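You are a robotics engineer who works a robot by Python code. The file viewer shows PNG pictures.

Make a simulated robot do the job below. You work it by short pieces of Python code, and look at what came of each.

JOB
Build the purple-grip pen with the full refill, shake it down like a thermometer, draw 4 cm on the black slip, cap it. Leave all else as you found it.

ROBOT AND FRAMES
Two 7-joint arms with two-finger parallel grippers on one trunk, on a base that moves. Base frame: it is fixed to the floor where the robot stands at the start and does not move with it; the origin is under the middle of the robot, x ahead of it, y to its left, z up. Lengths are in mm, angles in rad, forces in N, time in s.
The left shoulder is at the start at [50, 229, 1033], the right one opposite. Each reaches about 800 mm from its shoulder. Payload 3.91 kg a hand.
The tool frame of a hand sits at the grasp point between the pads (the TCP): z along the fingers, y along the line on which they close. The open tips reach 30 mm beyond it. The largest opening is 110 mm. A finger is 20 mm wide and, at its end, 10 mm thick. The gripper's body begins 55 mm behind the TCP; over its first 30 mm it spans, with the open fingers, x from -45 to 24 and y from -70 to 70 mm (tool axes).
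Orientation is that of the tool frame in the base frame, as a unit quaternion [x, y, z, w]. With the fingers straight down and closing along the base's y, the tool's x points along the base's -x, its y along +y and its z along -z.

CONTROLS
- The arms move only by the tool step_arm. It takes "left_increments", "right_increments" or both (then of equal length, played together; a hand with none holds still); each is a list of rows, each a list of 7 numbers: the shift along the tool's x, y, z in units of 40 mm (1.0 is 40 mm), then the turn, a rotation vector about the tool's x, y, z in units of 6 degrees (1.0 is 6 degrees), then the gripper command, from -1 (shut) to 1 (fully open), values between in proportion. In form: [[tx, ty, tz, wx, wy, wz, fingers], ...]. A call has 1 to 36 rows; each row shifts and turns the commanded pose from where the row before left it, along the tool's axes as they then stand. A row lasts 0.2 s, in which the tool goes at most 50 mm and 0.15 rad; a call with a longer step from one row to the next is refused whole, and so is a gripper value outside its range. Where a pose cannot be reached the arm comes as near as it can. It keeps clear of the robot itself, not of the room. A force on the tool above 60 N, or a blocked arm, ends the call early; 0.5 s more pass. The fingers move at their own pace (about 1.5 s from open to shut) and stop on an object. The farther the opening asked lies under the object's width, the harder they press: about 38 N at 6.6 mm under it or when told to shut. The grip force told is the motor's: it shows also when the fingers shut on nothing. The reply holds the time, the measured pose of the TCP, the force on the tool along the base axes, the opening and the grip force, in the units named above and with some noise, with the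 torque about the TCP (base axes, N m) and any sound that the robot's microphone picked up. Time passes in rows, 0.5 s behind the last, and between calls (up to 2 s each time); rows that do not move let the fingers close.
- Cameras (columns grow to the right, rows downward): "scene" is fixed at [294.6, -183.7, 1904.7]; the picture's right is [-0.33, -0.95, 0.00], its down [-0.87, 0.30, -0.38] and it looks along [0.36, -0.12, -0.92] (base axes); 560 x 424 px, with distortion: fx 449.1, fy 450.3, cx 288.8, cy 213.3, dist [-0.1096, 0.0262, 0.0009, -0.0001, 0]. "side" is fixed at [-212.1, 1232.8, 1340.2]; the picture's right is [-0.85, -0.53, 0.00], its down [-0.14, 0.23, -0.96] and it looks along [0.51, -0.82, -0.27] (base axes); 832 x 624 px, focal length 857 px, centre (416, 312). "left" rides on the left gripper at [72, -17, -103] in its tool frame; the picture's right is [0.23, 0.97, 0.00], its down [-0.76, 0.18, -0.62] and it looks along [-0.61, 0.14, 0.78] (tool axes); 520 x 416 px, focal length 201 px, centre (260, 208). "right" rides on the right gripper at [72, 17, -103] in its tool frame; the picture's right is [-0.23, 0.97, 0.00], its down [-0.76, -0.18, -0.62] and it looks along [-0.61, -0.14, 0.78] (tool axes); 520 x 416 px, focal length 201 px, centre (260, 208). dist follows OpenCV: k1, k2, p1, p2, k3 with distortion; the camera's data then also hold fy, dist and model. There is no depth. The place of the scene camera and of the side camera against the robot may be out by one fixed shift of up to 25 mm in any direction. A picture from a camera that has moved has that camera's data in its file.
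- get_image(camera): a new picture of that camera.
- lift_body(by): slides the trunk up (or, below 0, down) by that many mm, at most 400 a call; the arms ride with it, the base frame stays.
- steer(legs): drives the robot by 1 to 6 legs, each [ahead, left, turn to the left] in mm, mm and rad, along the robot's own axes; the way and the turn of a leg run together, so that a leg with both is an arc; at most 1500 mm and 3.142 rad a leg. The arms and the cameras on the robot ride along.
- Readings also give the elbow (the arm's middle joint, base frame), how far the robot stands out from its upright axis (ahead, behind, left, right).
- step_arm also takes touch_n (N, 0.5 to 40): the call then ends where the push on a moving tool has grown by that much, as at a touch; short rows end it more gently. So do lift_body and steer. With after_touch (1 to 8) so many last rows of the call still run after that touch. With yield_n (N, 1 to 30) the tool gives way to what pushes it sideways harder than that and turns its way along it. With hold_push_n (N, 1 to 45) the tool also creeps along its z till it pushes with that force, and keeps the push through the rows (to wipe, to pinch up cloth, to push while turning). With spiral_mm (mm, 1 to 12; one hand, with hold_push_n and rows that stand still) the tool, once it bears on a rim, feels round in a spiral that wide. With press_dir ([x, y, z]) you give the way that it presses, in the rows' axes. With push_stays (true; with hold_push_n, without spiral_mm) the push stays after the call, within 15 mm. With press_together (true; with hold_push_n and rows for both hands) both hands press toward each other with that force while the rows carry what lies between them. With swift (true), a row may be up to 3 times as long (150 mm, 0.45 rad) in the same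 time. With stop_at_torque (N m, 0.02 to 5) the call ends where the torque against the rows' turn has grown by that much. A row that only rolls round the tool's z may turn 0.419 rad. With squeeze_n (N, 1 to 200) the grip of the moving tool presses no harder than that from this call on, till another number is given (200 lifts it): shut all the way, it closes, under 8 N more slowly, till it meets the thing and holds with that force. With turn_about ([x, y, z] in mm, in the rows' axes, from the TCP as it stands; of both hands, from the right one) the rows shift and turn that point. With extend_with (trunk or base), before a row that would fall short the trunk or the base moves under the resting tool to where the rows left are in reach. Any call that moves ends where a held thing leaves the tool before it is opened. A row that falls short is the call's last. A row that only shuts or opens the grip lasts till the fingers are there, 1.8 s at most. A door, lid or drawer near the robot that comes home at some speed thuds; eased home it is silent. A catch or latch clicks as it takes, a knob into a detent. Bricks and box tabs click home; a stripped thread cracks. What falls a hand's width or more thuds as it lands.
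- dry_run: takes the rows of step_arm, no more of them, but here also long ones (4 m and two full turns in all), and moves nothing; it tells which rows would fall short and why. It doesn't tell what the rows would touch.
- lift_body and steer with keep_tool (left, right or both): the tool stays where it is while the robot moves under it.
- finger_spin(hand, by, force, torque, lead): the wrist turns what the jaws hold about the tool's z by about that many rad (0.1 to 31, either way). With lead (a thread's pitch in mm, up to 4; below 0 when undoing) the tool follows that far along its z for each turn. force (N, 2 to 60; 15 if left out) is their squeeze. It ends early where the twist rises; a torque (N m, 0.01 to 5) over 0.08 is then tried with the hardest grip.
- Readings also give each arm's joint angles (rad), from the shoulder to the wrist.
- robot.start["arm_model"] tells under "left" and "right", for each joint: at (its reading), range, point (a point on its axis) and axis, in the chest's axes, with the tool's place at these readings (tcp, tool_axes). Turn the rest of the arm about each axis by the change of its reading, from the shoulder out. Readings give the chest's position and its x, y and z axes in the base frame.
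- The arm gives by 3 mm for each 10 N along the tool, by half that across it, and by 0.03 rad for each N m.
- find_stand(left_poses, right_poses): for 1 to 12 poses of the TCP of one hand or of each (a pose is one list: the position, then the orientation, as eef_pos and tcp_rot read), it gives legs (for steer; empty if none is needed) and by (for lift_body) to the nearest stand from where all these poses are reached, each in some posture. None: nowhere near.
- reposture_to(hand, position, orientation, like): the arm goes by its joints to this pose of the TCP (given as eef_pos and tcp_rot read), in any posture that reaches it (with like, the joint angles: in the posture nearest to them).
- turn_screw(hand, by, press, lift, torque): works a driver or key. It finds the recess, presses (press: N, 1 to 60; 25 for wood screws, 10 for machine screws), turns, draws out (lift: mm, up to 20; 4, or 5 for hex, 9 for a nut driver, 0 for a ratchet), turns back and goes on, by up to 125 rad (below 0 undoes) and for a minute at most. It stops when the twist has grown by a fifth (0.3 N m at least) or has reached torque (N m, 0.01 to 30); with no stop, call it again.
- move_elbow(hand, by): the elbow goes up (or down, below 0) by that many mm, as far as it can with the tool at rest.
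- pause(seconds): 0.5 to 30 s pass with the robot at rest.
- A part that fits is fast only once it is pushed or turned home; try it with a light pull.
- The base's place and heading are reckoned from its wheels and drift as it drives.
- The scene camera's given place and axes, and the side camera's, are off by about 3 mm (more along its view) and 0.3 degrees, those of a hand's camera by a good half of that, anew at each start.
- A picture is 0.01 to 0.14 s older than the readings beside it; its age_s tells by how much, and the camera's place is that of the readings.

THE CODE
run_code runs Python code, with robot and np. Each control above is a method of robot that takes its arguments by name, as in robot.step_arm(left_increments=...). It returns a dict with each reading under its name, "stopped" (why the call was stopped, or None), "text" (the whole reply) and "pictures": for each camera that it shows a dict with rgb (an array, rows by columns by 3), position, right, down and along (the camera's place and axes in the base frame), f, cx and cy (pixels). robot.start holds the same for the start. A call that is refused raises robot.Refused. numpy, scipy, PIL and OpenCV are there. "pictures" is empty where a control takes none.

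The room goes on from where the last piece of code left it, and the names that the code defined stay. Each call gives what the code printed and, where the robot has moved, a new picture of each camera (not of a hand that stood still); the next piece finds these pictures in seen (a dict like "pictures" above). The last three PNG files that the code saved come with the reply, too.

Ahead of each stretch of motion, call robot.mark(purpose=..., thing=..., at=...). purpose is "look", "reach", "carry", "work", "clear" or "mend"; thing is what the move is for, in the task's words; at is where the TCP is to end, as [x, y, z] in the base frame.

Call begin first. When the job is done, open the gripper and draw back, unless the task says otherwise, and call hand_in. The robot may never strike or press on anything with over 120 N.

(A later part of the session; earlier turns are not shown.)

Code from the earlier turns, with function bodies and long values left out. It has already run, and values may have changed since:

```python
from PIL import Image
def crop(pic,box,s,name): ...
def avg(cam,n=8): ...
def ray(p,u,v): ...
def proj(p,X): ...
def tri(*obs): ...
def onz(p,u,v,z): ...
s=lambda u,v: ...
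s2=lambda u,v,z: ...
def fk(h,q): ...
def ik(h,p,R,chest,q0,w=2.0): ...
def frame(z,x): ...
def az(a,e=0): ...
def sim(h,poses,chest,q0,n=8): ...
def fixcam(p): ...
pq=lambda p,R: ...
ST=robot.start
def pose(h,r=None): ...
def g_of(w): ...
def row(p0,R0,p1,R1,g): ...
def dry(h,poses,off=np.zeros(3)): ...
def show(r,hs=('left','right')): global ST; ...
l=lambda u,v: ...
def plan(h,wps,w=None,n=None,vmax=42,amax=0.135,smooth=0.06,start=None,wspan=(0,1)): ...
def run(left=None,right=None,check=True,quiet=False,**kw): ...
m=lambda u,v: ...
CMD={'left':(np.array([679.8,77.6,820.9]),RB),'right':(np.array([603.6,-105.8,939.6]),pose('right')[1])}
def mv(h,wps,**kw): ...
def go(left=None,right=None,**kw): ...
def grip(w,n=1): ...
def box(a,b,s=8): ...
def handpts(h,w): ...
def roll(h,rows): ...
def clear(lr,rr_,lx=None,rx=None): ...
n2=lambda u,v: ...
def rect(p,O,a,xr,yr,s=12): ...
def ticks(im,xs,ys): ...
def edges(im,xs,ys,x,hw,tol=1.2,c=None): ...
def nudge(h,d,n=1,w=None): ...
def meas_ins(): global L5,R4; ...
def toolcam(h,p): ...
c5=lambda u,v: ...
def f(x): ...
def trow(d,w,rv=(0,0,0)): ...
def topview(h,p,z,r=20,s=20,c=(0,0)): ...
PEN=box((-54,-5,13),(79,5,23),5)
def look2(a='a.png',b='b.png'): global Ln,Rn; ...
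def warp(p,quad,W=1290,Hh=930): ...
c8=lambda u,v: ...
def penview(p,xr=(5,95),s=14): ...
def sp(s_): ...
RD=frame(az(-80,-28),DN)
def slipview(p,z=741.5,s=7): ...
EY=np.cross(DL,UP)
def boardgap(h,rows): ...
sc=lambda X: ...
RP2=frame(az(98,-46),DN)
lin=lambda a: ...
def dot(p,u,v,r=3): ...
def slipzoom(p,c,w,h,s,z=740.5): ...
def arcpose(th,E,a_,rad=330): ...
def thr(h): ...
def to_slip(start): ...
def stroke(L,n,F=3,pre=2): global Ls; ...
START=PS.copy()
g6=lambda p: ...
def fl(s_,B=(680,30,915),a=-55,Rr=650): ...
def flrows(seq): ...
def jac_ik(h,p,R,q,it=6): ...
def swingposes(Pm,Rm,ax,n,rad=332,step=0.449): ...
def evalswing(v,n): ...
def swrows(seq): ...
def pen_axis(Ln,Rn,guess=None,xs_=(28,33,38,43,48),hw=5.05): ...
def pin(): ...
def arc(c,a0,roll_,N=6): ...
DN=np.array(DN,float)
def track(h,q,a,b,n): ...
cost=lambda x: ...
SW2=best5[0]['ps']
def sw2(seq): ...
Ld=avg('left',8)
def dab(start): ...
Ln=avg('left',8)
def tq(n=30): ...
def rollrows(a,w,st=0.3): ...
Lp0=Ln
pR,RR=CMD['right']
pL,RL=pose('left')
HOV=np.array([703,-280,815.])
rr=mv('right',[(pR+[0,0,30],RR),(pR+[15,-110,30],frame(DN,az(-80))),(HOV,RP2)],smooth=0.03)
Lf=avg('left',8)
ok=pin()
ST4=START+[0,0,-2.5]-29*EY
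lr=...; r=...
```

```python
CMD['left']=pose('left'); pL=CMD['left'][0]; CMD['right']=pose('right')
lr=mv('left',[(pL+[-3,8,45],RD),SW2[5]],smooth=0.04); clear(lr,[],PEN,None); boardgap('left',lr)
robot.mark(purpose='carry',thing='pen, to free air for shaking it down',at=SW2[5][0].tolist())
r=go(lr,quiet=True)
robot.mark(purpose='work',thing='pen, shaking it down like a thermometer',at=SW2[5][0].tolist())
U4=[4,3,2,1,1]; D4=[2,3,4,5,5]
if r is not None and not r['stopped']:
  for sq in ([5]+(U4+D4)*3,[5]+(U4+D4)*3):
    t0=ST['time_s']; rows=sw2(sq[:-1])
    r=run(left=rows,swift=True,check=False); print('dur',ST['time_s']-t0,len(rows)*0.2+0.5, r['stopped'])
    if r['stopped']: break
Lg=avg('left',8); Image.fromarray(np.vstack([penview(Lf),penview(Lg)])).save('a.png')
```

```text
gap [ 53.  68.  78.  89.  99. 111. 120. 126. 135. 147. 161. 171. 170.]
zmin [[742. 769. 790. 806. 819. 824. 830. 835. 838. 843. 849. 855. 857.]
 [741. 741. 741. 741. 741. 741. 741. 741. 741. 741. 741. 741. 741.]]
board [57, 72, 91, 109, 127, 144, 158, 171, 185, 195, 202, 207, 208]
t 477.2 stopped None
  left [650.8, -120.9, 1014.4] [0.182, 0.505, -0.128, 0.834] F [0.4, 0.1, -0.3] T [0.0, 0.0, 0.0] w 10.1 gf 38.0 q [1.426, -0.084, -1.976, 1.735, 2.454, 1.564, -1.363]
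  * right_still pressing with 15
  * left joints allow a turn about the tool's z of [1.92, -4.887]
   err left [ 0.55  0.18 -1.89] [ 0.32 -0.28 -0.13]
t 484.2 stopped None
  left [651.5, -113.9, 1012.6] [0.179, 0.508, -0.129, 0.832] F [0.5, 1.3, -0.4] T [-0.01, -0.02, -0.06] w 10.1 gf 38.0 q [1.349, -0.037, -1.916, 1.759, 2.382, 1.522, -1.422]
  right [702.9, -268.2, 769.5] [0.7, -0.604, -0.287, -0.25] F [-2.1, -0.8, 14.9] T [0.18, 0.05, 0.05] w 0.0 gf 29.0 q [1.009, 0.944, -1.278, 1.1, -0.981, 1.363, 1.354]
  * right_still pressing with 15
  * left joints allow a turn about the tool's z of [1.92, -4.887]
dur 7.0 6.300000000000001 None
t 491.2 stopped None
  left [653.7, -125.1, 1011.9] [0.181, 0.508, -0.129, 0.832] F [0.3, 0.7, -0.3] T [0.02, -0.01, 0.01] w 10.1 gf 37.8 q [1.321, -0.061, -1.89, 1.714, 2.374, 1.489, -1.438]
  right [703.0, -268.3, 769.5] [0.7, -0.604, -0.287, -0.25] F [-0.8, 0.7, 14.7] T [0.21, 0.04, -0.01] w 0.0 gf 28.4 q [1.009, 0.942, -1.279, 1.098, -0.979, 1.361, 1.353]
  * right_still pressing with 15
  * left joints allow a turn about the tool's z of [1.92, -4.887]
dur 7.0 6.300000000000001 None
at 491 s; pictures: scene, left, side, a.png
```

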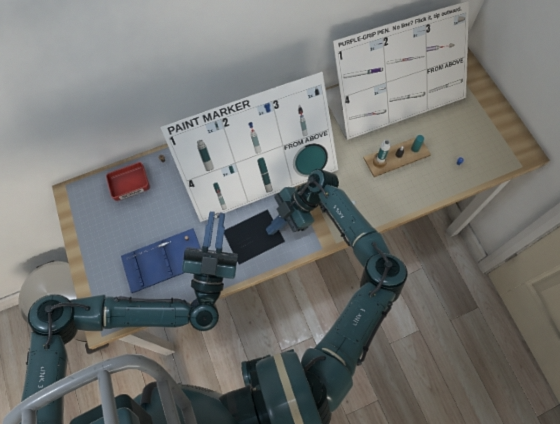

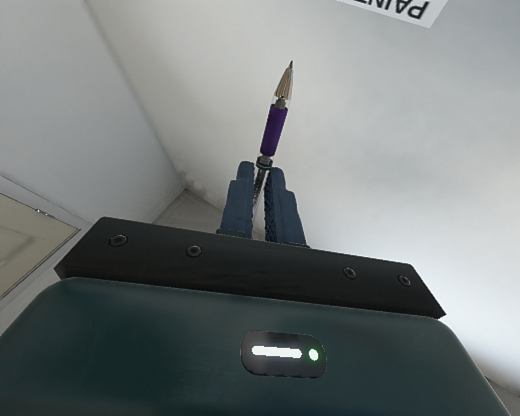

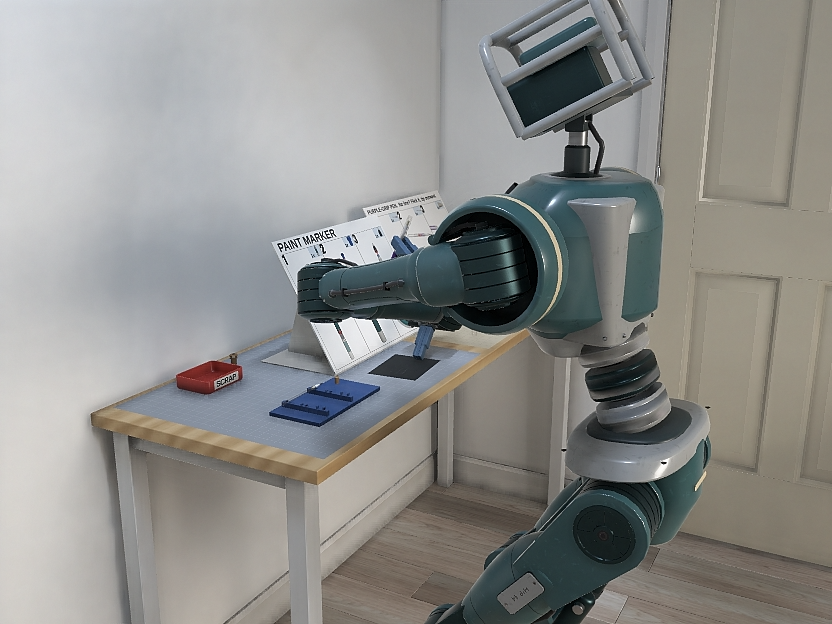

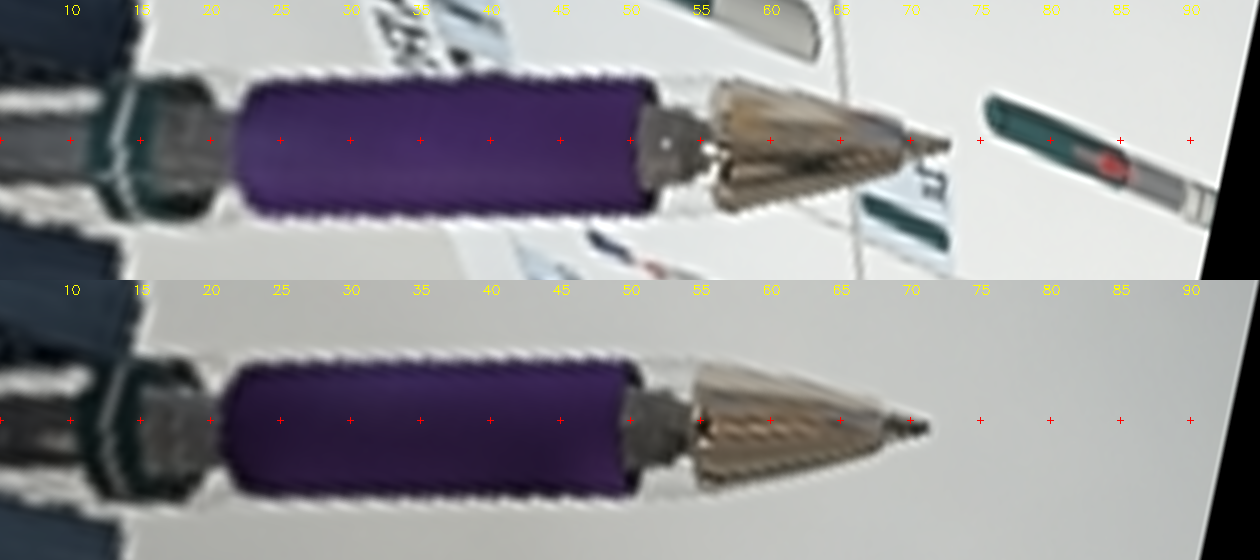

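```python
ST4=START+[0,0,-4.5]-33*EY
CMD['left']=SW2[5]; CMD['right']=pose('right')
lr=mv('left',[(ST4+[-15,15,70],RD),(ST4+[0,0,15],RD)],smooth=0.05); clear(lr,[],PEN,None); boardgap('left',lr)
robot.mark(purpose='carry',thing='pen to the black slip',at=ST4.tolist())
r=go(lr,quiet=True)
if r is not None and not r['stopped'] and dab(ST4):
    PS=pose('left')[0].copy(); stroke(10,8)
```

```text
gap [171. 163. 151. 142. 135. 131. 126. 116. 107.  99.  83.  68.  61.]
zmin [[856. 852. 848. 846. 845. 842. 838. 835. 822. 808. 784. 756. 747.]
 [741. 741. 741. 741. 741. 741. 741. 741. 741. 741. 741. 741. 741.]]
board [207, 204, 198, 189, 177, 166, 153, 137, 121, 104, 82, 62, 55]
t 494.3 stopped None
  left [716.7, -170.2, 823.8] [0.552, 0.656, -0.33, 0.396] F [-0.1, 0.0, 0.6] T [0.06, -0.01, 0.01] w 10.1 gf 37.9 q [1.34, -0.035, -1.873, 1.107, 2.421, -0.229, -1.023]
  * right_still pressing with 15
  * left joints allow a turn about the tool's z of [2.269, -4.363]
   err left [-0.28  0.11 -3.5 ] [ 0.01 -0.24 -0.01]
t 497.4 stopped stopped in row 13 (left hand): the force on the tool changed by as much as was asked; the commanded pose now lies on the row's line, as far along as the tool got
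  left [718.1, -171.4, 812.3] [0.553, 0.655, -0.331, 0.395] F [-0.4, -0.2, 0.8] T [0.05, 0.04, 0.03] w 10.1 gf 37.6 q [1.304, -0.044, -1.85, 1.072, 2.407, -0.244, -1.049]
  * right_still pressing with 15
  * left joints allow a turn about the tool's z of [2.269, -4.363]
  * stopped in row 13 (left hand) the force on the tool changed by as much as was asked; the commanded pose now lies on the row's line, as far along as the tool got
t 499.7 stopped None
  left [719.2, -182.9, 814.5] [0.552, 0.656, -0.33, 0.396] F [0.5, 0.0, 2.9] T [0.03, 0.0, 0.02] w 10.1 gf 38.4 q [1.293, -0.082, -1.838, 1.019, 2.398, -0.262, -1.049]
  right [703.0, -268.3, 769.5] [0.7, -0.604, -0.287, -0.25] F [-0.4, -0.1, 14.0] T [0.2, 0.08, 0.03] w 0.0 gf 28.7 q [1.009, 0.944, -1.279, 1.1, -0.979, 1.361, 1.353]
  * right_still pressing with 15
  * left joints allow a turn about the tool's z of [2.269, -4.363]
[  1.1 -11.5   2.2]
at 500 s; pictures: scene, left, side, b.png
```

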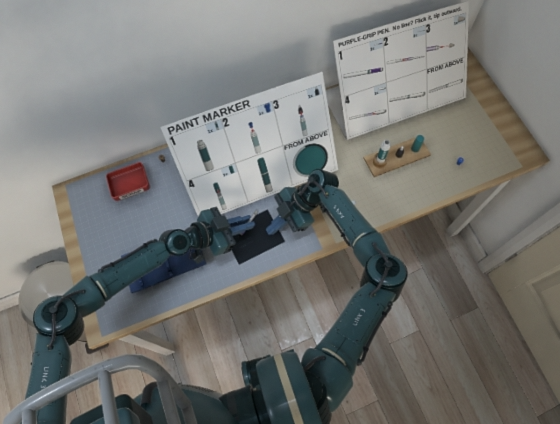

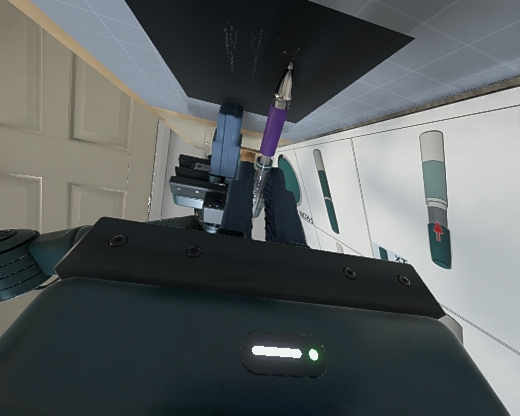

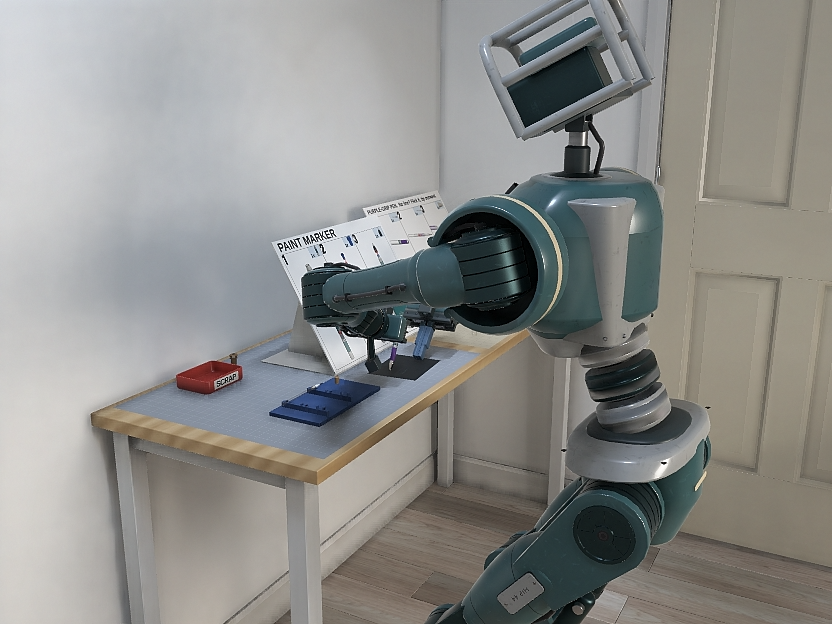

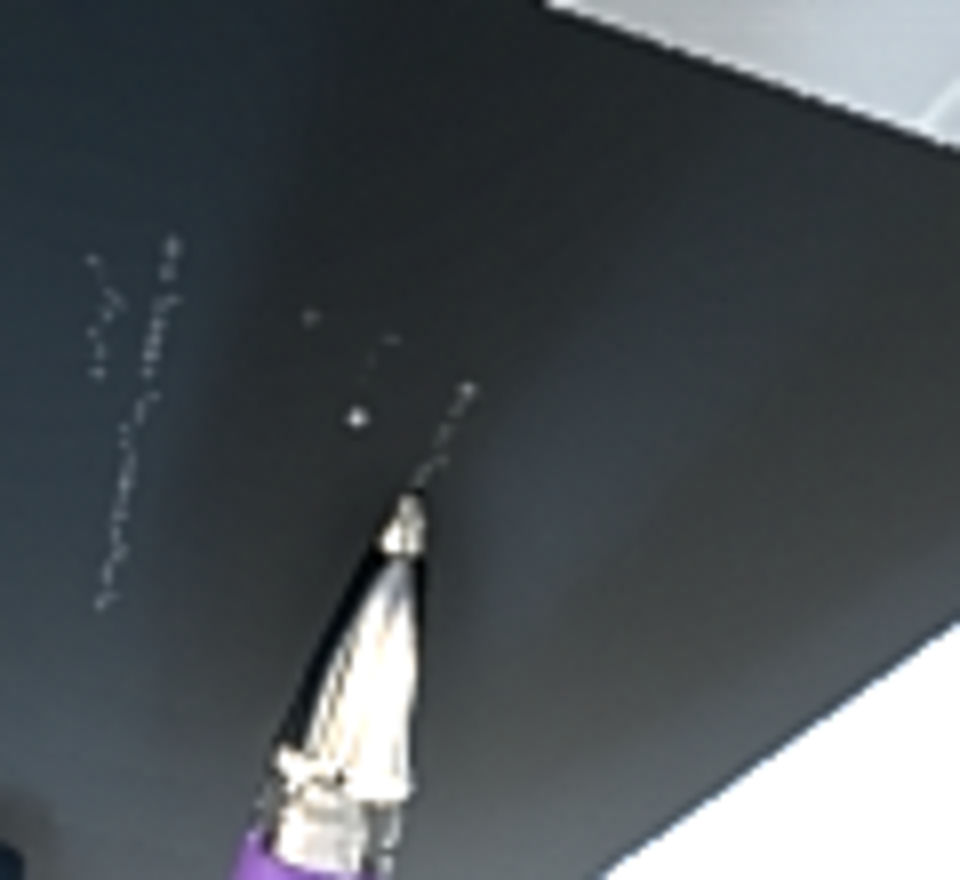

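```python
Lh=avg('left',30); np.set_printoptions(threshold=100000)
g=Lh['rgb'].mean(2); print(np.round(g[36:62,275:303]).astype(int))
Image.fromarray(np.clip((Lh['rgb']-10)*3.5,0,255).astype(np.uint8)).crop((245,22,310,82)).resize((1040,960),Image.NEAREST).save('a.png')
Rh=avg('right',10); D4_=avg('side',20); crop(D4_,(365,345,445,385),14,'b.png')
```

```text
[[19 19 19 19 19 19 19 19 19 19 19 19 19 19 19 19 19 20 20 20 20 20 20 20 20 20 20 21]
 [19 19 19 19 19 19 19 19 19 19 19 20 19 20 20 20 20 20 20 20 20 20 20 20 20 21 21 21]
 [19 19 18 23 21 18 19 19 19 19 20 20 20 20 20 20 20 20 20 20 20 20 20 21 21 21 21 21]
 [19 19 21 36 32 22 20 20 20 20 20 20 20 20 20 20 20 20 20 20 20 20 21 21 21 21 21 21]
 [20 20 20 29 24 19 20 20 20 20 20 20 20 20 20 20 20 20 20 20 21 21 21 21 21 21 21 21]
 [20 20 20 20 19 20 20 20 20 20 20 20 21 22 21 19 20 20 20 21 21 21 21 21 21 21 22 22]
 [20 20 20 20 20 20 20 20 20 20 20 21 23 30 31 22 20 21 21 21 21 21 21 21 22 22 22 22]
 [20 20 20 20 20 20 20 20 20 20 20 21 20 21 21 21 21 21 21 21 21 21 22 22 22 22 22 22]
 [20 20 20 20 20 20 20 20 20 20 21 25 21 21 21 21 21 21 21 21 21 21 22 22 22 22 22 23]
 [20 20 20 21 21 21 21 21 21 21 22 25 22 21 21 21 21 21 21 21 21 22 22 22 22 22 23 23]
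 [21 21 21 21 21 21 21 21 21 21 21 21 21 21 21 21 21 21 21 22 22 22 22 22 22 23 23 23]
 [21 21 21 21 21 21 21 21 21 22 24 21 21 21 21 21 21 21 22 22 22 21 22 26 22 22 23 23]
 [21 21 21 21 21 21 21 21 21 22 22 22 21 21 21 22 22 22 22 22 22 22 37 61 36 23 24 24]
 [21 21 21 21 21 21 22 21 22 21 20 21 22 22 22 22 22 22 22 22 22 22 31 43 29 25 24 24]
 [21 21 21 22 22 22 22 21 20 25 20 20 22 22 22 22 22 22 22 23 22 26 35 28 23 24 24 25]
 [22 22 22 22 22 22 22 20 28 64 41 21 22 22 22 22 22 22 22 23 23 33 33 23 23 24 25 25]
 [22 22 22 22 22 22 22 22 42 96 59 26 22 22 22 23 22 22 22 22 23 24 24 23 25 25 25 26]
 [22 22 22 22 22 22 22 21 21 35 26 21 22 22 23 22 22 22 23 24 35 30 26 25 25 25 26 27]
 [22 22 22 22 22 22 22 22 21 20 20 22 22 22 22 22 22 22 23 27 35 27 24 25 25 26 27 28]
 [22 22 22 22 22 22 22 22 22 22 22 22 22 22 22 22 22 23 23 30 28 24 24 25 26 26 28 29]
 [23 23 23 22 23 22 22 22 22 22 22 22 22 22 22 22 22 22 22 24 26 24 25 25 26 27 28 29]
 [23 23 23 23 23 22 22 22 23 22 22 22 22 22 22 22 21 22 26 33 36 25 25 26 27 28 29 30]
 [23 23 23 23 23 22 22 22 22 22 22 22 21 22 22 21 22 31 37 27 27 25 25 26 27 28 29 30]
 [23 23 23 23 23 22 22 22 22 22 21 21 21 21 21 20 24 37 29 22 24 25 25 26 28 29 30 31]
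 [23 23 23 23 23 22 22 22 22 21 21 21 21 21 20 20 29 35 24 22 24 25 26 27 28 29 30 31]
 [23 23 23 23 23 22 22 22 21 21 21 20 20 20 18 23 20  9 20 23 24 25 26 27 28 29 30 31]]
at 500 s; pictures: a.png, b.png
```

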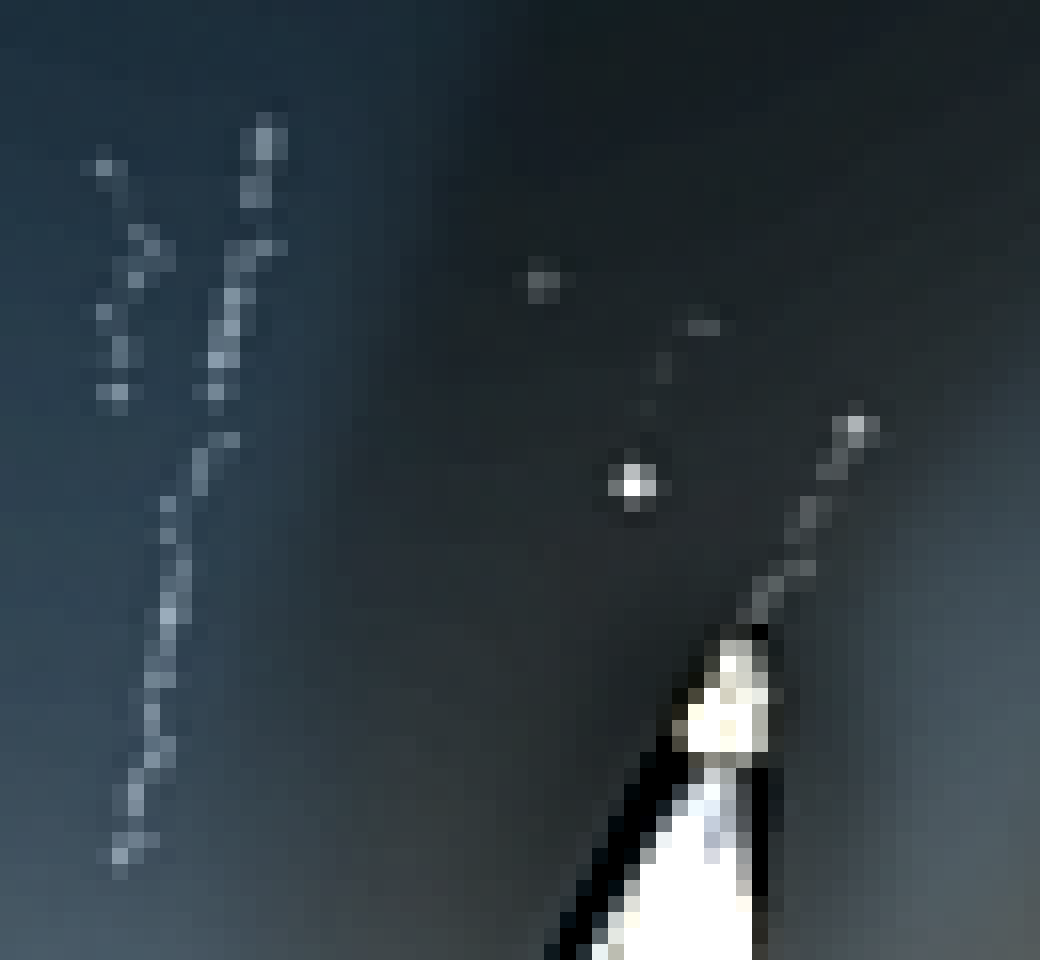

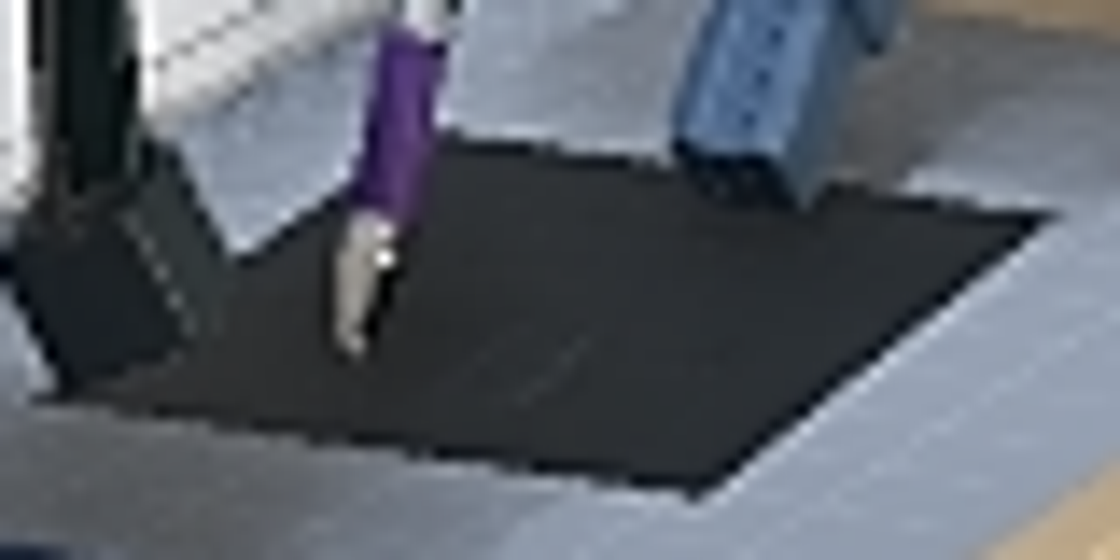

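```python
stroke(15,11,pre=0)
Image.fromarray(np.clip((Ls['rgb']-10)*3.5,0,255).astype(np.uint8)).crop((245,12,320,82)).resize((1050,980),Image.NEAREST).save('a.png')
```

```text
t 502.3 stopped None
  left [721.6, -197.2, 812.4] [0.553, 0.655, -0.33, 0.395] F [-0.3, 1.0, 1.8] T [0.04, -0.02, 0.0] w 10.1 gf 38.1 q [1.276, -0.134, -1.819, 0.944, 2.388, -0.286, -1.052]
  right [703.0, -268.3, 769.5] [0.7, -0.604, -0.286, -0.252] F [-1.7, 0.9, 15.6] T [0.24, 0.07, 0.02] w 0.0 gf 28.6 q [1.009, 0.942, -1.278, 1.096, -0.977, 1.363, 1.351]
  * right_still pressing with 15
  * left joints allow a turn about the tool's z of [2.094, -4.363]
[  2.4 -14.3  -2.1]
at 502 s; pictures: scene, left, side, b.png, a.png
```

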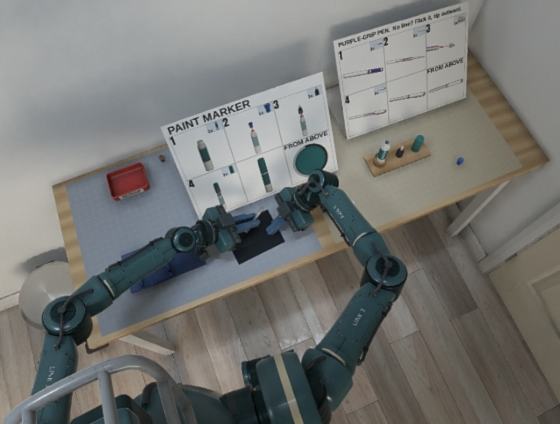

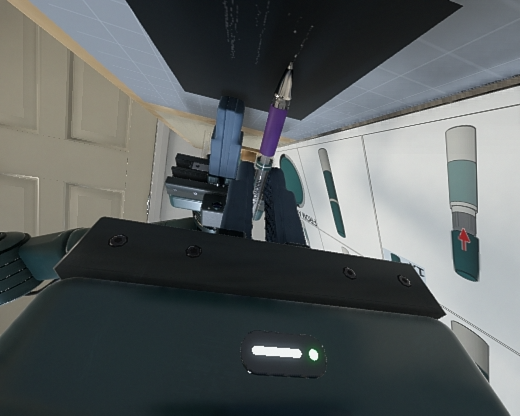

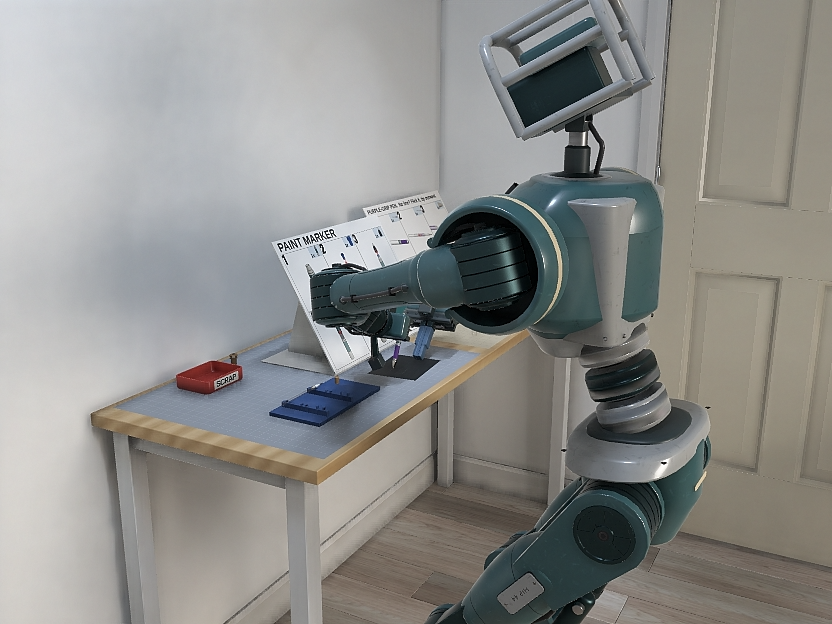

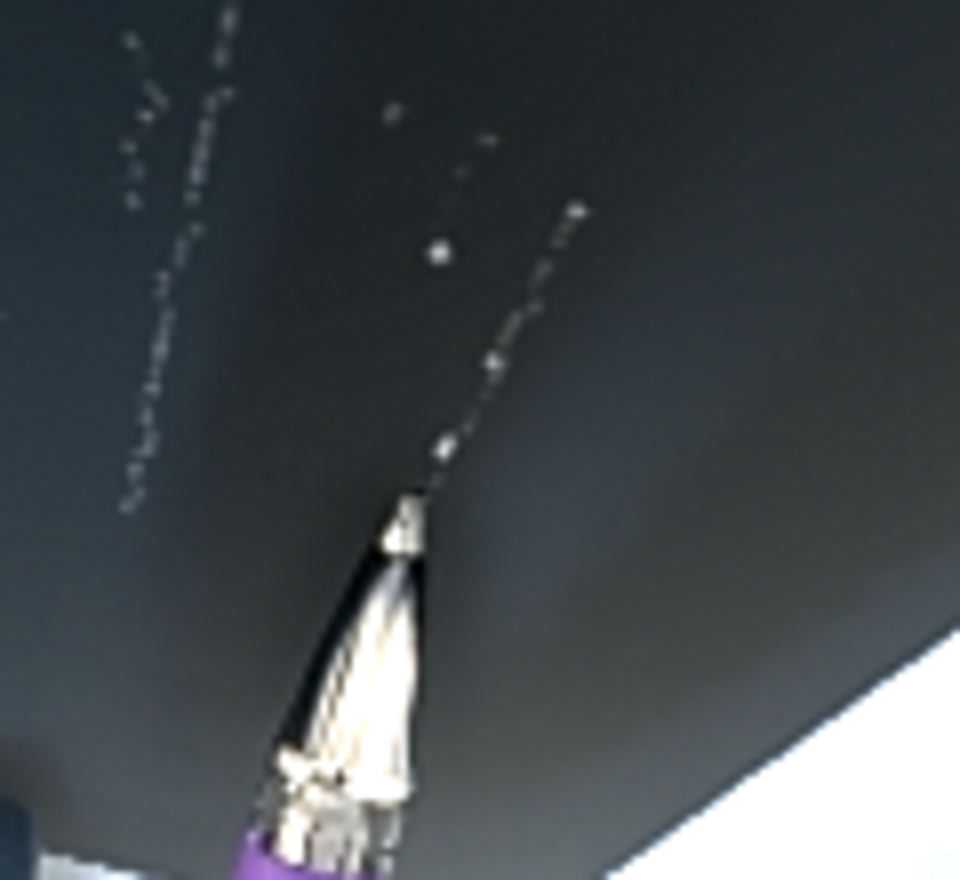

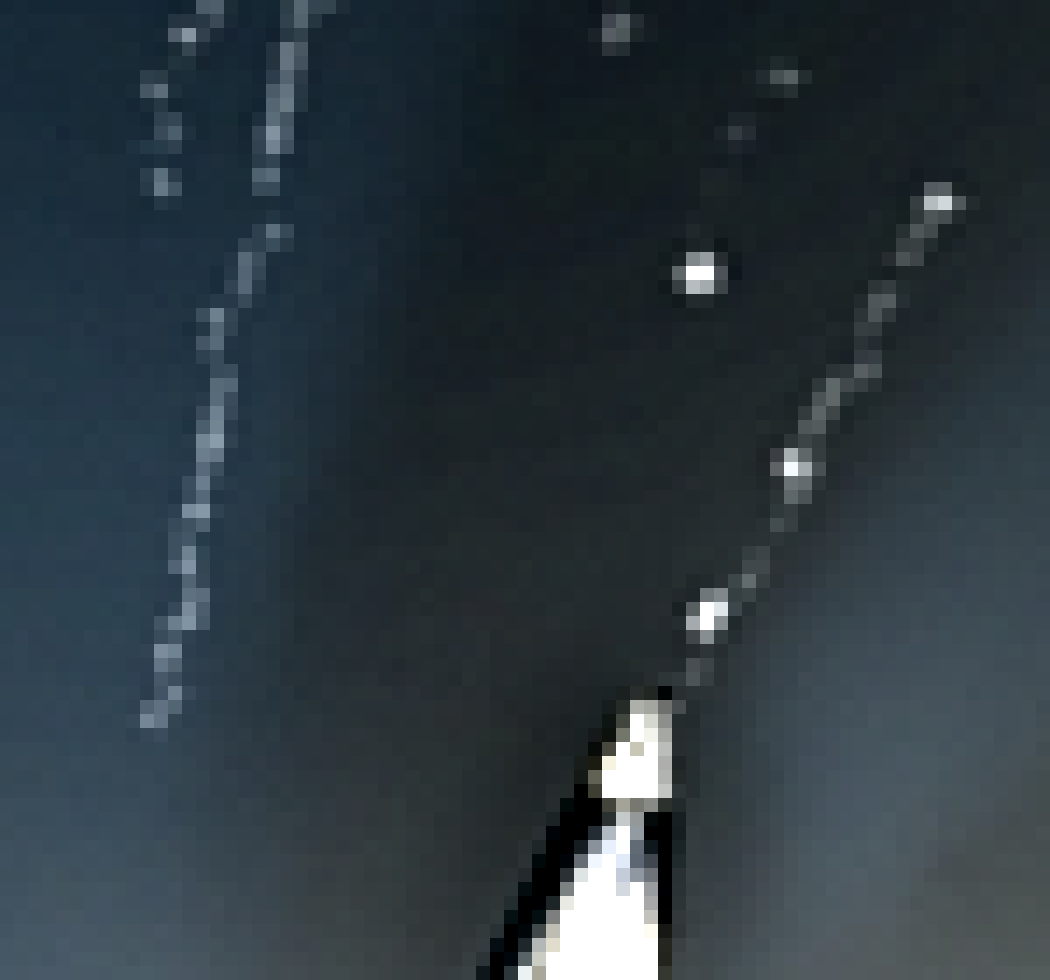

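```python
CMD['left']=pose('left'); pL=CMD['left'][0]; CMD['right']=pose('right')
robot.mark(purpose='carry',thing='pen, to free air for shaking it down',at=fl(435)[0].tolist())
lr=mv('left',[(pL+[-3,8,45],RD),(pL+[-35,140,190],frame(az(-68,-2),DN)),fl(435)],smooth=0.04)
clear(lr,[],PEN,None); boardgap('left',lr)
r=go(lr,quiet=True)
robot.mark(purpose='work',thing='pen, shaking it down like a thermometer',at=fl(0)[0].tolist())
cyc=[149,298,395,435,395,298,149,0]; upr=list(np.linspace(0,358,9)[1:]); down=[298,149,0,0]
if r is not None and not r['stopped']:
  for sq in ([435]+cyc[4:]+cyc*4,[0]+(upr+down)*3,[0]+(upr+down)*3):
    t0=ST['time_s']; rows=flrows(sq)
    r=run(left=rows,swift=True,check=False,quiet=True); print('dur',ST['time_s']-t0,len(rows)*0.2+0.5, r['stopped'])
    if r['stopped']: break
def test_at(S_,frm,L=12,n=9):
    global PS
    CMD['left']=frm; CMD['right']=pose('right')
    lr=mv('left',[(S_+[-5,15,60],RD),(S_+[0,0,15],RD)],smooth=0.05); clear(lr,[],PEN,None); boardgap('left',lr)
    robot.mark(purpose='carry',thing='pen to the black slip',at=S_.tolist())
    r=go(lr,quiet=True)
    if r is not None and not r['stopped'] and dab(S_):
        PS=pose('left')[0].copy(); stroke(L,n)
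ST5=START+[0,0,-4.5]+16*EY
if not r['stopped']: test_at(ST5,fl(0))
```

```text
gap [ 37.  55.  87. 124. 161. 188. 219. 251. 286. 322. 360. 400. 440. 478. 508. 531. 539.]
zmin [[ 742.  771.  803.  834.  862.  883.  906.  930.  954.  979. 1005. 1032. 1060. 1088. 1112. 1128. 1134.]
 [ 741.  741.  741.  741.  741.  741.  741.  741.  741.  741.  741.  741.  741.  741.  741.  741.  741.]]
board [51, 67, 87, 107, 126, 145, 165, 188, 211, 233, 256, 279, 301, 323, 344, 359, 364]
t 506.1 stopped None
  left [601.8, 146.1, 1318.8] [0.2, 0.386, -0.418, 0.797] F [-0.3, 0.1, -0.3] T [0.02, 0.01, -0.02] w 10.1 gf 38.0 q [1.696, 1.089, -1.276, 2.347, 2.464, 0.525, -0.712]
  * right_still pressing with 15
  * left joints allow a turn about the tool's z of [2.967, -4.189]
   err left [2.22 1.25 0.55] [-0.2   0.13 -0.24]
t 513.8 stopped None
  left [682.5, 27.0, 905.4] [0.325, 0.627, -0.326, 0.628] F [-0.4, 0.2, 0.5] T [0.0, 0.04, 0.02] w 10.1 gf 37.4 q [1.204, 0.684, -1.787, 1.957, 2.114, 0.499, -0.93]
  * right_still pressing with 15
  * left joints allow a turn about the tool's z of [2.443, -4.887]
dur 7.699999999999932 7.7 None
t 521.4 stopped None
  left [684.6, 34.4, 925.8] [0.326, 0.629, -0.328, 0.625] F [-0.8, 0.9, -0.3] T [-0.01, 0.04, 0.0] w 10.1 gf 38.0 q [1.246, 0.719, -1.777, 1.998, 2.182, 0.473, -0.96]
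  * right_still pressing with 15
  * left joints allow a turn about the tool's z of [2.618, -4.887]
dur 7.600000000000023 7.7 None
t 529.7 stopped None
  left [680.1, 32.8, 919.9] [0.324, 0.63, -0.323, 0.628] F [0.2, -0.5, 0.0] T [0.03, -0.01, -0.01] w 10.1 gf 38.3 q [1.243, 0.714, -1.799, 2.002, 2.164, 0.499, -0.958]
  * right_still pressing with 15
  * left joints allow a turn about the tool's z of [2.443, -4.887]
dur 8.300000000000068 7.7 None
gap [252. 227. 195. 162. 123.  87.  69.  61.]
zmin [[810. 810. 811. 806. 798. 784. 757. 747.]
 [741. 741. 741. 741. 741. 741. 741. 741.]]
board [133, 131, 130, 128, 125, 119, 104, 98]
t 531.7 stopped None
  left [669.6, -177.5, 825.9] [0.55, 0.657, -0.331, 0.394] F [-0.5, 0.3, -0.4] T [0.01, -0.01, -0.01] w 10.1 gf 38.2 q [1.461, -0.04, -2.04, 1.319, 2.365, -0.017, -0.792]
  * right_still pressing with 15
  * left joints allow a turn about the tool's z of [2.793, -4.189]
   err left [ 1.14 -0.37 -1.4 ] [0.01 0.09 0.08]
t 534.6 stopped stopped in row 12 (left hand): the force on the tool changed by as much as was asked; the commanded pose now lies on the row's line, as far along as the tool got
  left [665.8, -176.2, 811.8] [0.55, 0.657, -0.331, 0.395] F [0.6, 0.6, 1.1] T [0.03, -0.01, 0.03] w 10.1 gf 38.1 q [1.422, -0.04, -2.037, 1.304, 2.34, -0.012, -0.803]
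  * right_still pressing with 15
  * left joints allow a turn about the tool's z of [5.934, -4.189]
  * stopped in row 12 (left hand) the force on the tool changed by as much as was asked; the commanded pose now lies on the row's line, as far along as the tool got
t 537.3 stopped None
  left [668.8, -189.0, 812.5] [0.551, 0.657, -0.331, 0.393] F [-0.4, -1.0, 1.0] T [0.06, 0.02, 0.05] w 10.1 gf 38.1 q [1.41, -0.079, -2.026, 1.251, 2.335, -0.031, -0.794]
  right [703.0, -268.3, 769.5] [0.7, -0.605, -0.287, -0.249] F [-0.3, 1.3, 13.5] T [0.21, 0.07, 0.0] w 0.0 gf 28.3 q [1.011, 0.944, -1.279, 1.1, -0.979, 1.361, 1.354]
  * right_still pressing with 15
  * left joints allow a turn about the tool's z of [2.618, -4.189]
[  3.  -12.8   0.7]
at 537 s; pictures: scene, left, side, b.png
```

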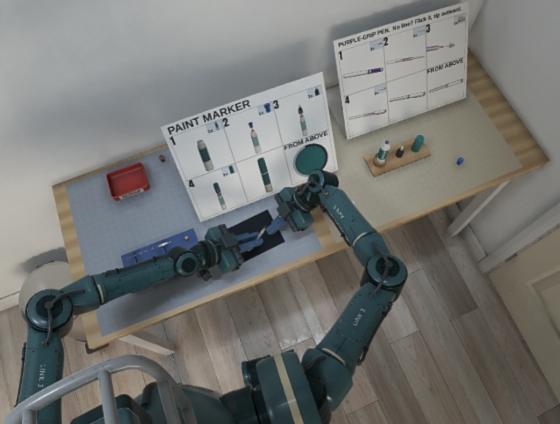

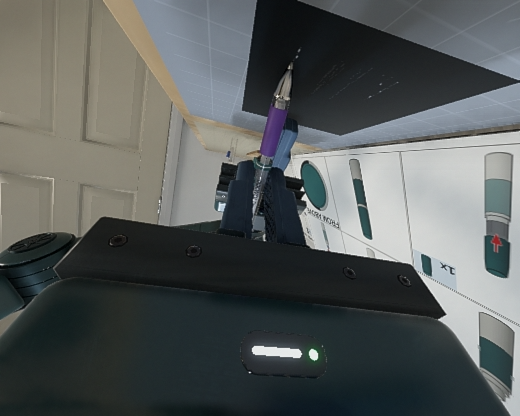

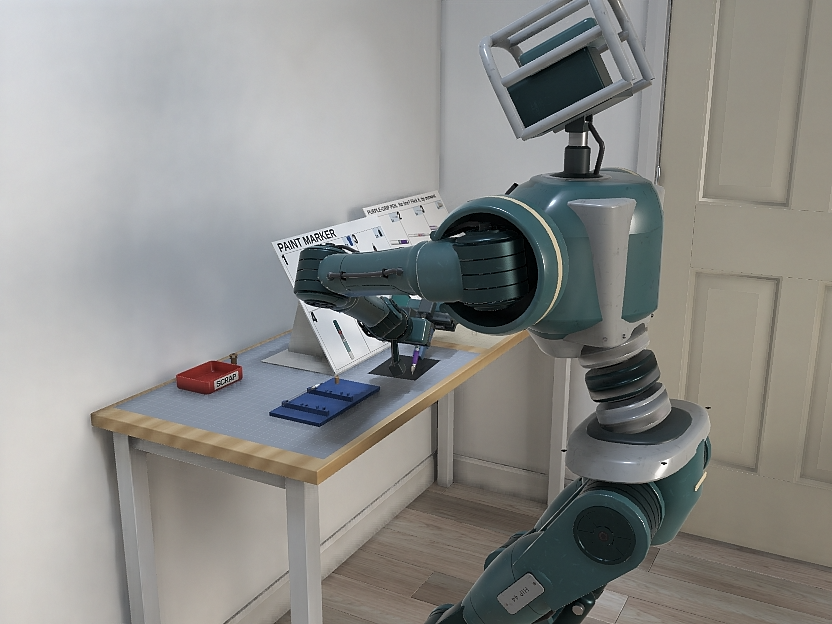

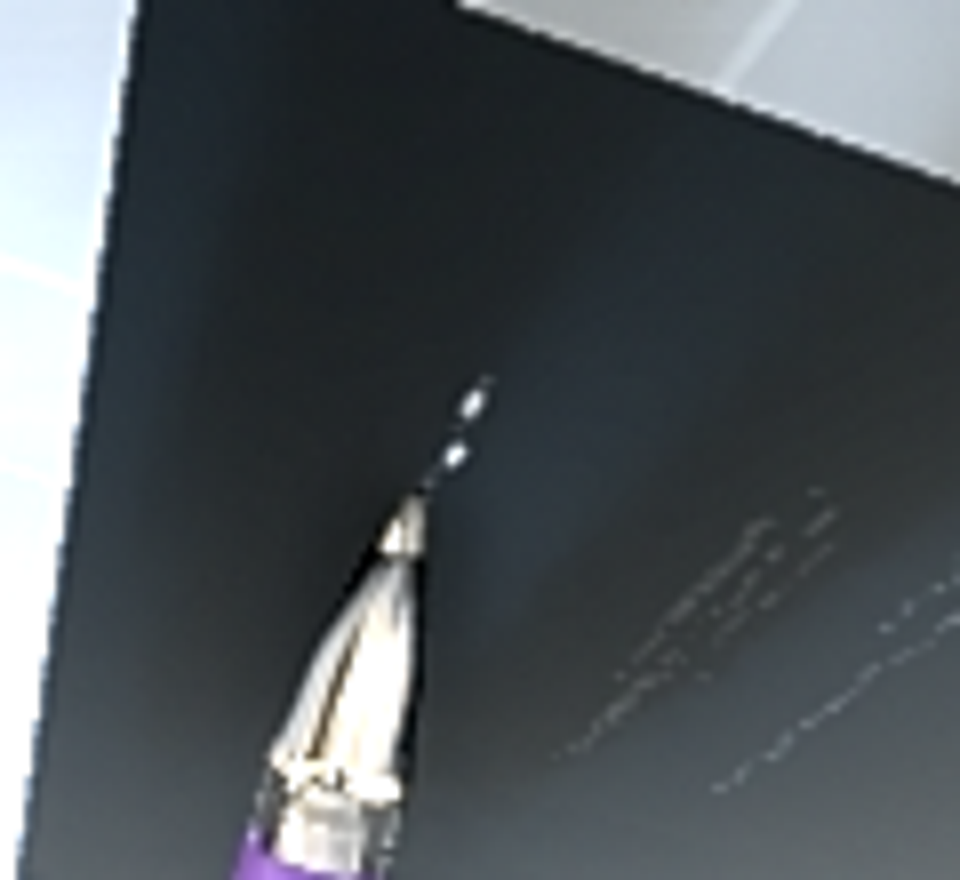

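```python
def to_flick():
    CMD['left']=pose('left'); pL=CMD['left'][0]; CMD['right']=pose('right')
    robot.mark(purpose='carry',thing='pen, to free air for shaking it down',at=fl(435)[0].tolist())
    lr=mv('left',[(pL+[0,8,45],RD),([680,-55,1000],frame(az(-68,-2),DN)),fl(435)],smooth=0.04)
    r=go(lr,quiet=True); return r is not None and not r['stopped']
Lt3=Ls
if to_flick():
  robot.mark(purpose='work',thing='pen, shaking it down like a thermometer',at=fl(0)[0].tolist())
  sB=[435]+cyc[4:]+cyc*4; sA=[0]+cyc*4+cyc[:4]
  for sq in (sB,sA,sB,sA,sB):
    t0=ST['time_s']; rows=flrows(sq)
    r=run(left=rows,swift=True,check=False,quiet=True); print('dur',ST['time_s']-t0,len(rows)*0.2+0.5, r['stopped'])
    if r['stopped']: break
  ST6=START+[0,0,-4.5]+9*EY
  if not r['stopped']: test_at(ST6,fl(0),18,13)
```

```text
t 541.7 stopped None
  left [600.4, 146.4, 1319.5] [0.2, 0.387, -0.418, 0.798] F [-0.3, -0.2, 0.7] T [-0.02, -0.01, 0.01] w 10.1 gf 37.7 q [1.868, 1.108, -1.461, 2.353, 2.407, 0.579, -0.606]
  * right_still pressing with 15
  * left joints allow a turn about the tool's z of [2.967, -4.189]
   err left [0.82 1.55 1.25] [-0.18  0.18 -0.17]
t 550.0 stopped None
  left [683.2, 35.0, 916.1] [0.325, 0.629, -0.325, 0.628] F [-0.3, -0.6, 0.3] T [0.03, 0.0, 0.01] w 10.1 gf 37.8 q [1.382, 0.677, -1.972, 1.988, 2.108, 0.597, -0.81]
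  * right_still pressing with 15
  * left joints allow a turn about the tool's z of [2.443, -4.887]
dur 8.299999999999955 7.7 None
t 558.2 stopped None
  left [597.6, 142.3, 1319.3] [0.199, 0.39, -0.414, 0.798] F [-0.8, -0.1, 0.1] T [-0.02, -0.02, -0.01] w 10.1 gf 37.9 q [1.906, 1.096, -1.487, 2.363, 2.454, 0.599, -0.639]
  * right_still pressing with 15
  * left joints allow a turn about the tool's z of [2.967, -4.189]
dur 8.200000000000045 7.7 None
t 566.7 stopped None
  left [680.5, 31.5, 909.0] [0.325, 0.627, -0.327, 0.628] F [1.0, 1.3, 0.1] T [0.0, 0.03, -0.05] w 10.1 gf 37.8 q [1.365, 0.667, -1.977, 1.979, 2.087, 0.611, -0.801]
  * right_still pressing with 15
  * left joints allow a turn about the tool's z of [2.443, -4.887]
dur 8.5 7.7 None
t 574.4 stopped None
  left [602.0, 137.7, 1314.3] [0.202, 0.389, -0.413, 0.799] F [0.4, 0.9, -0.4] T [0.0, -0.02, -0.01] w 10.1 gf 37.2 q [1.883, 1.075, -1.489, 2.353, 2.423, 0.607, -0.637]
  * right_still pressing with 15
  * left joints allow a turn about the tool's z of [2.967, -4.189]
dur 7.699999999999932 7.7 None
t 582.2 stopped None
  left [682.8, 34.5, 911.6] [0.325, 0.629, -0.328, 0.625] F [-0.6, -0.2, -0.4] T [0.0, 0.01, 0.0] w 10.1 gf 38.3 q [1.372, 0.677, -1.974, 1.974, 2.077, 0.595, -0.78]
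  * right_still pressing with 15
  * left joints allow a turn about the tool's z of [2.443, -4.887]
dur 7.800000000000068 7.7 None
gap [251. 226. 194. 160. 121.  86.  67.  59.]
zmin [[810. 810. 811. 806. 798. 784. 757. 747.]
 [742. 742. 742. 742. 742. 742. 742. 742.]]
board [132, 130, 127, 124, 120, 113, 97, 92]
t 584.3 stopped None
  left [673.3, -178.7, 827.5] [0.55, 0.656, -0.333, 0.396] F [-0.3, 0.9, -0.5] T [0.02, -0.01, -0.01] w 10.1 gf 37.9 q [1.45, -0.042, -2.025, 1.299, 2.421, -0.035, -0.859]
  * right_still pressing with 15
  * left joints allow a turn about the tool's z of [2.793, -4.189]
   err left [-2.09 -2.55  0.2 ] [-0.31  0.02  0.  ]
t 586.7 stopped stopped in row 10 (left hand): the force on the tool changed by as much as was asked; the commanded pose now lies on the row's line, as far along as the tool got
  left [680.2, -173.5, 813.5] [0.549, 0.657, -0.333, 0.396] F [-0.5, -0.4, 1.5] T [0.01, 0.03, 0.03] w 10.1 gf 38.1 q [1.384, -0.028, -1.983, 1.257, 2.379, -0.07, -0.894]
  * right_still pressing with 15
  * left joints allow a turn about the tool's z of [2.618, -4.189]
  * stopped in row 10 (left hand) the force on the tool changed by as much as was asked; the commanded pose now lies on the row's line, as far along as the tool got
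t 590.2 stopped None
  left [681.9, -192.1, 812.9] [0.55, 0.657, -0.332, 0.395] F [0.4, 0.3, 1.6] T [0.03, 0.01, 0.03] w 10.1 gf 37.9 q [1.365, -0.086, -1.967, 1.178, 2.368, -0.096, -0.883]
  right [703.3, -267.4, 770.7] [0.701, -0.605, -0.284, -0.249] F [-1.2, 0.5, 16.1] T [0.27, 0.06, 0.03] w 0.0 gf 28.1 q [1.012, 0.944, -1.285, 1.101, -0.979, 1.356, 1.353]
  * right_still pressing with 15
  * left joints allow a turn about the tool's z of [2.443, -4.189]
[  1.7 -18.6  -0.6]
at 590 s; pictures: scene, left, side, b.png
```

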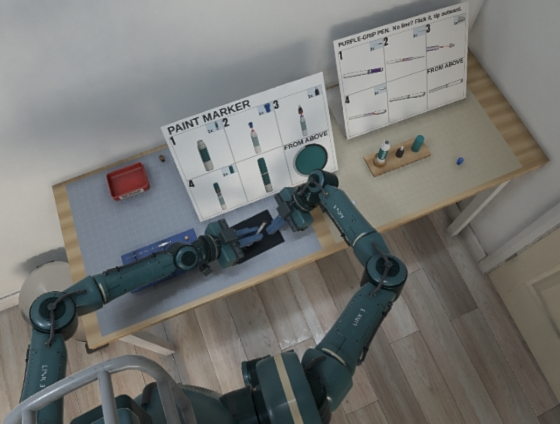

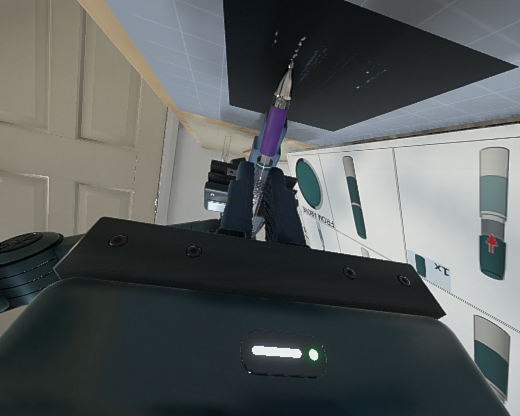

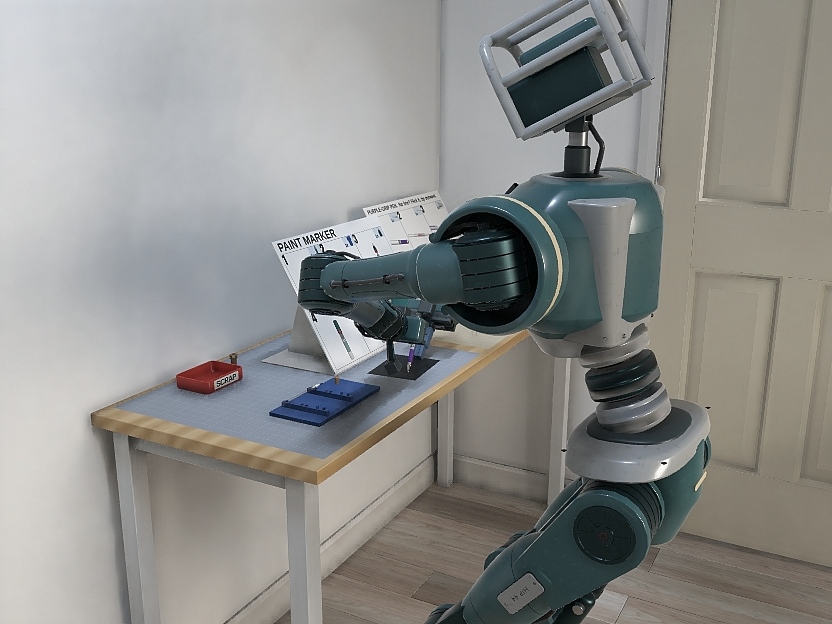

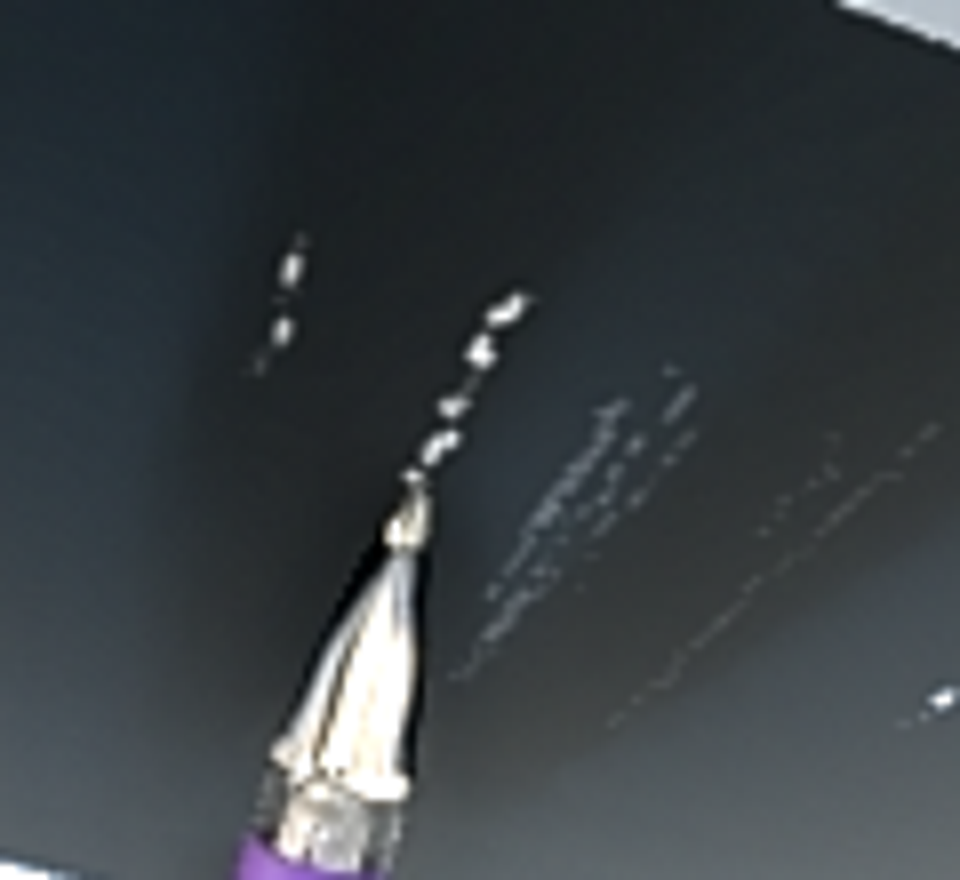

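```python
Lt4=avg('left',30)
Image.fromarray(np.clip((Lt4['rgb']-10)*2.2,0,255).astype(np.uint8)).crop((268,24,316,68)).resize((1056,968),Image.NEAREST).save('a.png')
b=dict(Lt4); b['rgb']=np.clip((Lt4['rgb']-10)*2.2,0,255)
Image.fromarray(slipzoom(b,(-36,30),18,10,32)).save('b.png')
```

```text
at 590 s; pictures: a.png, b.png
```

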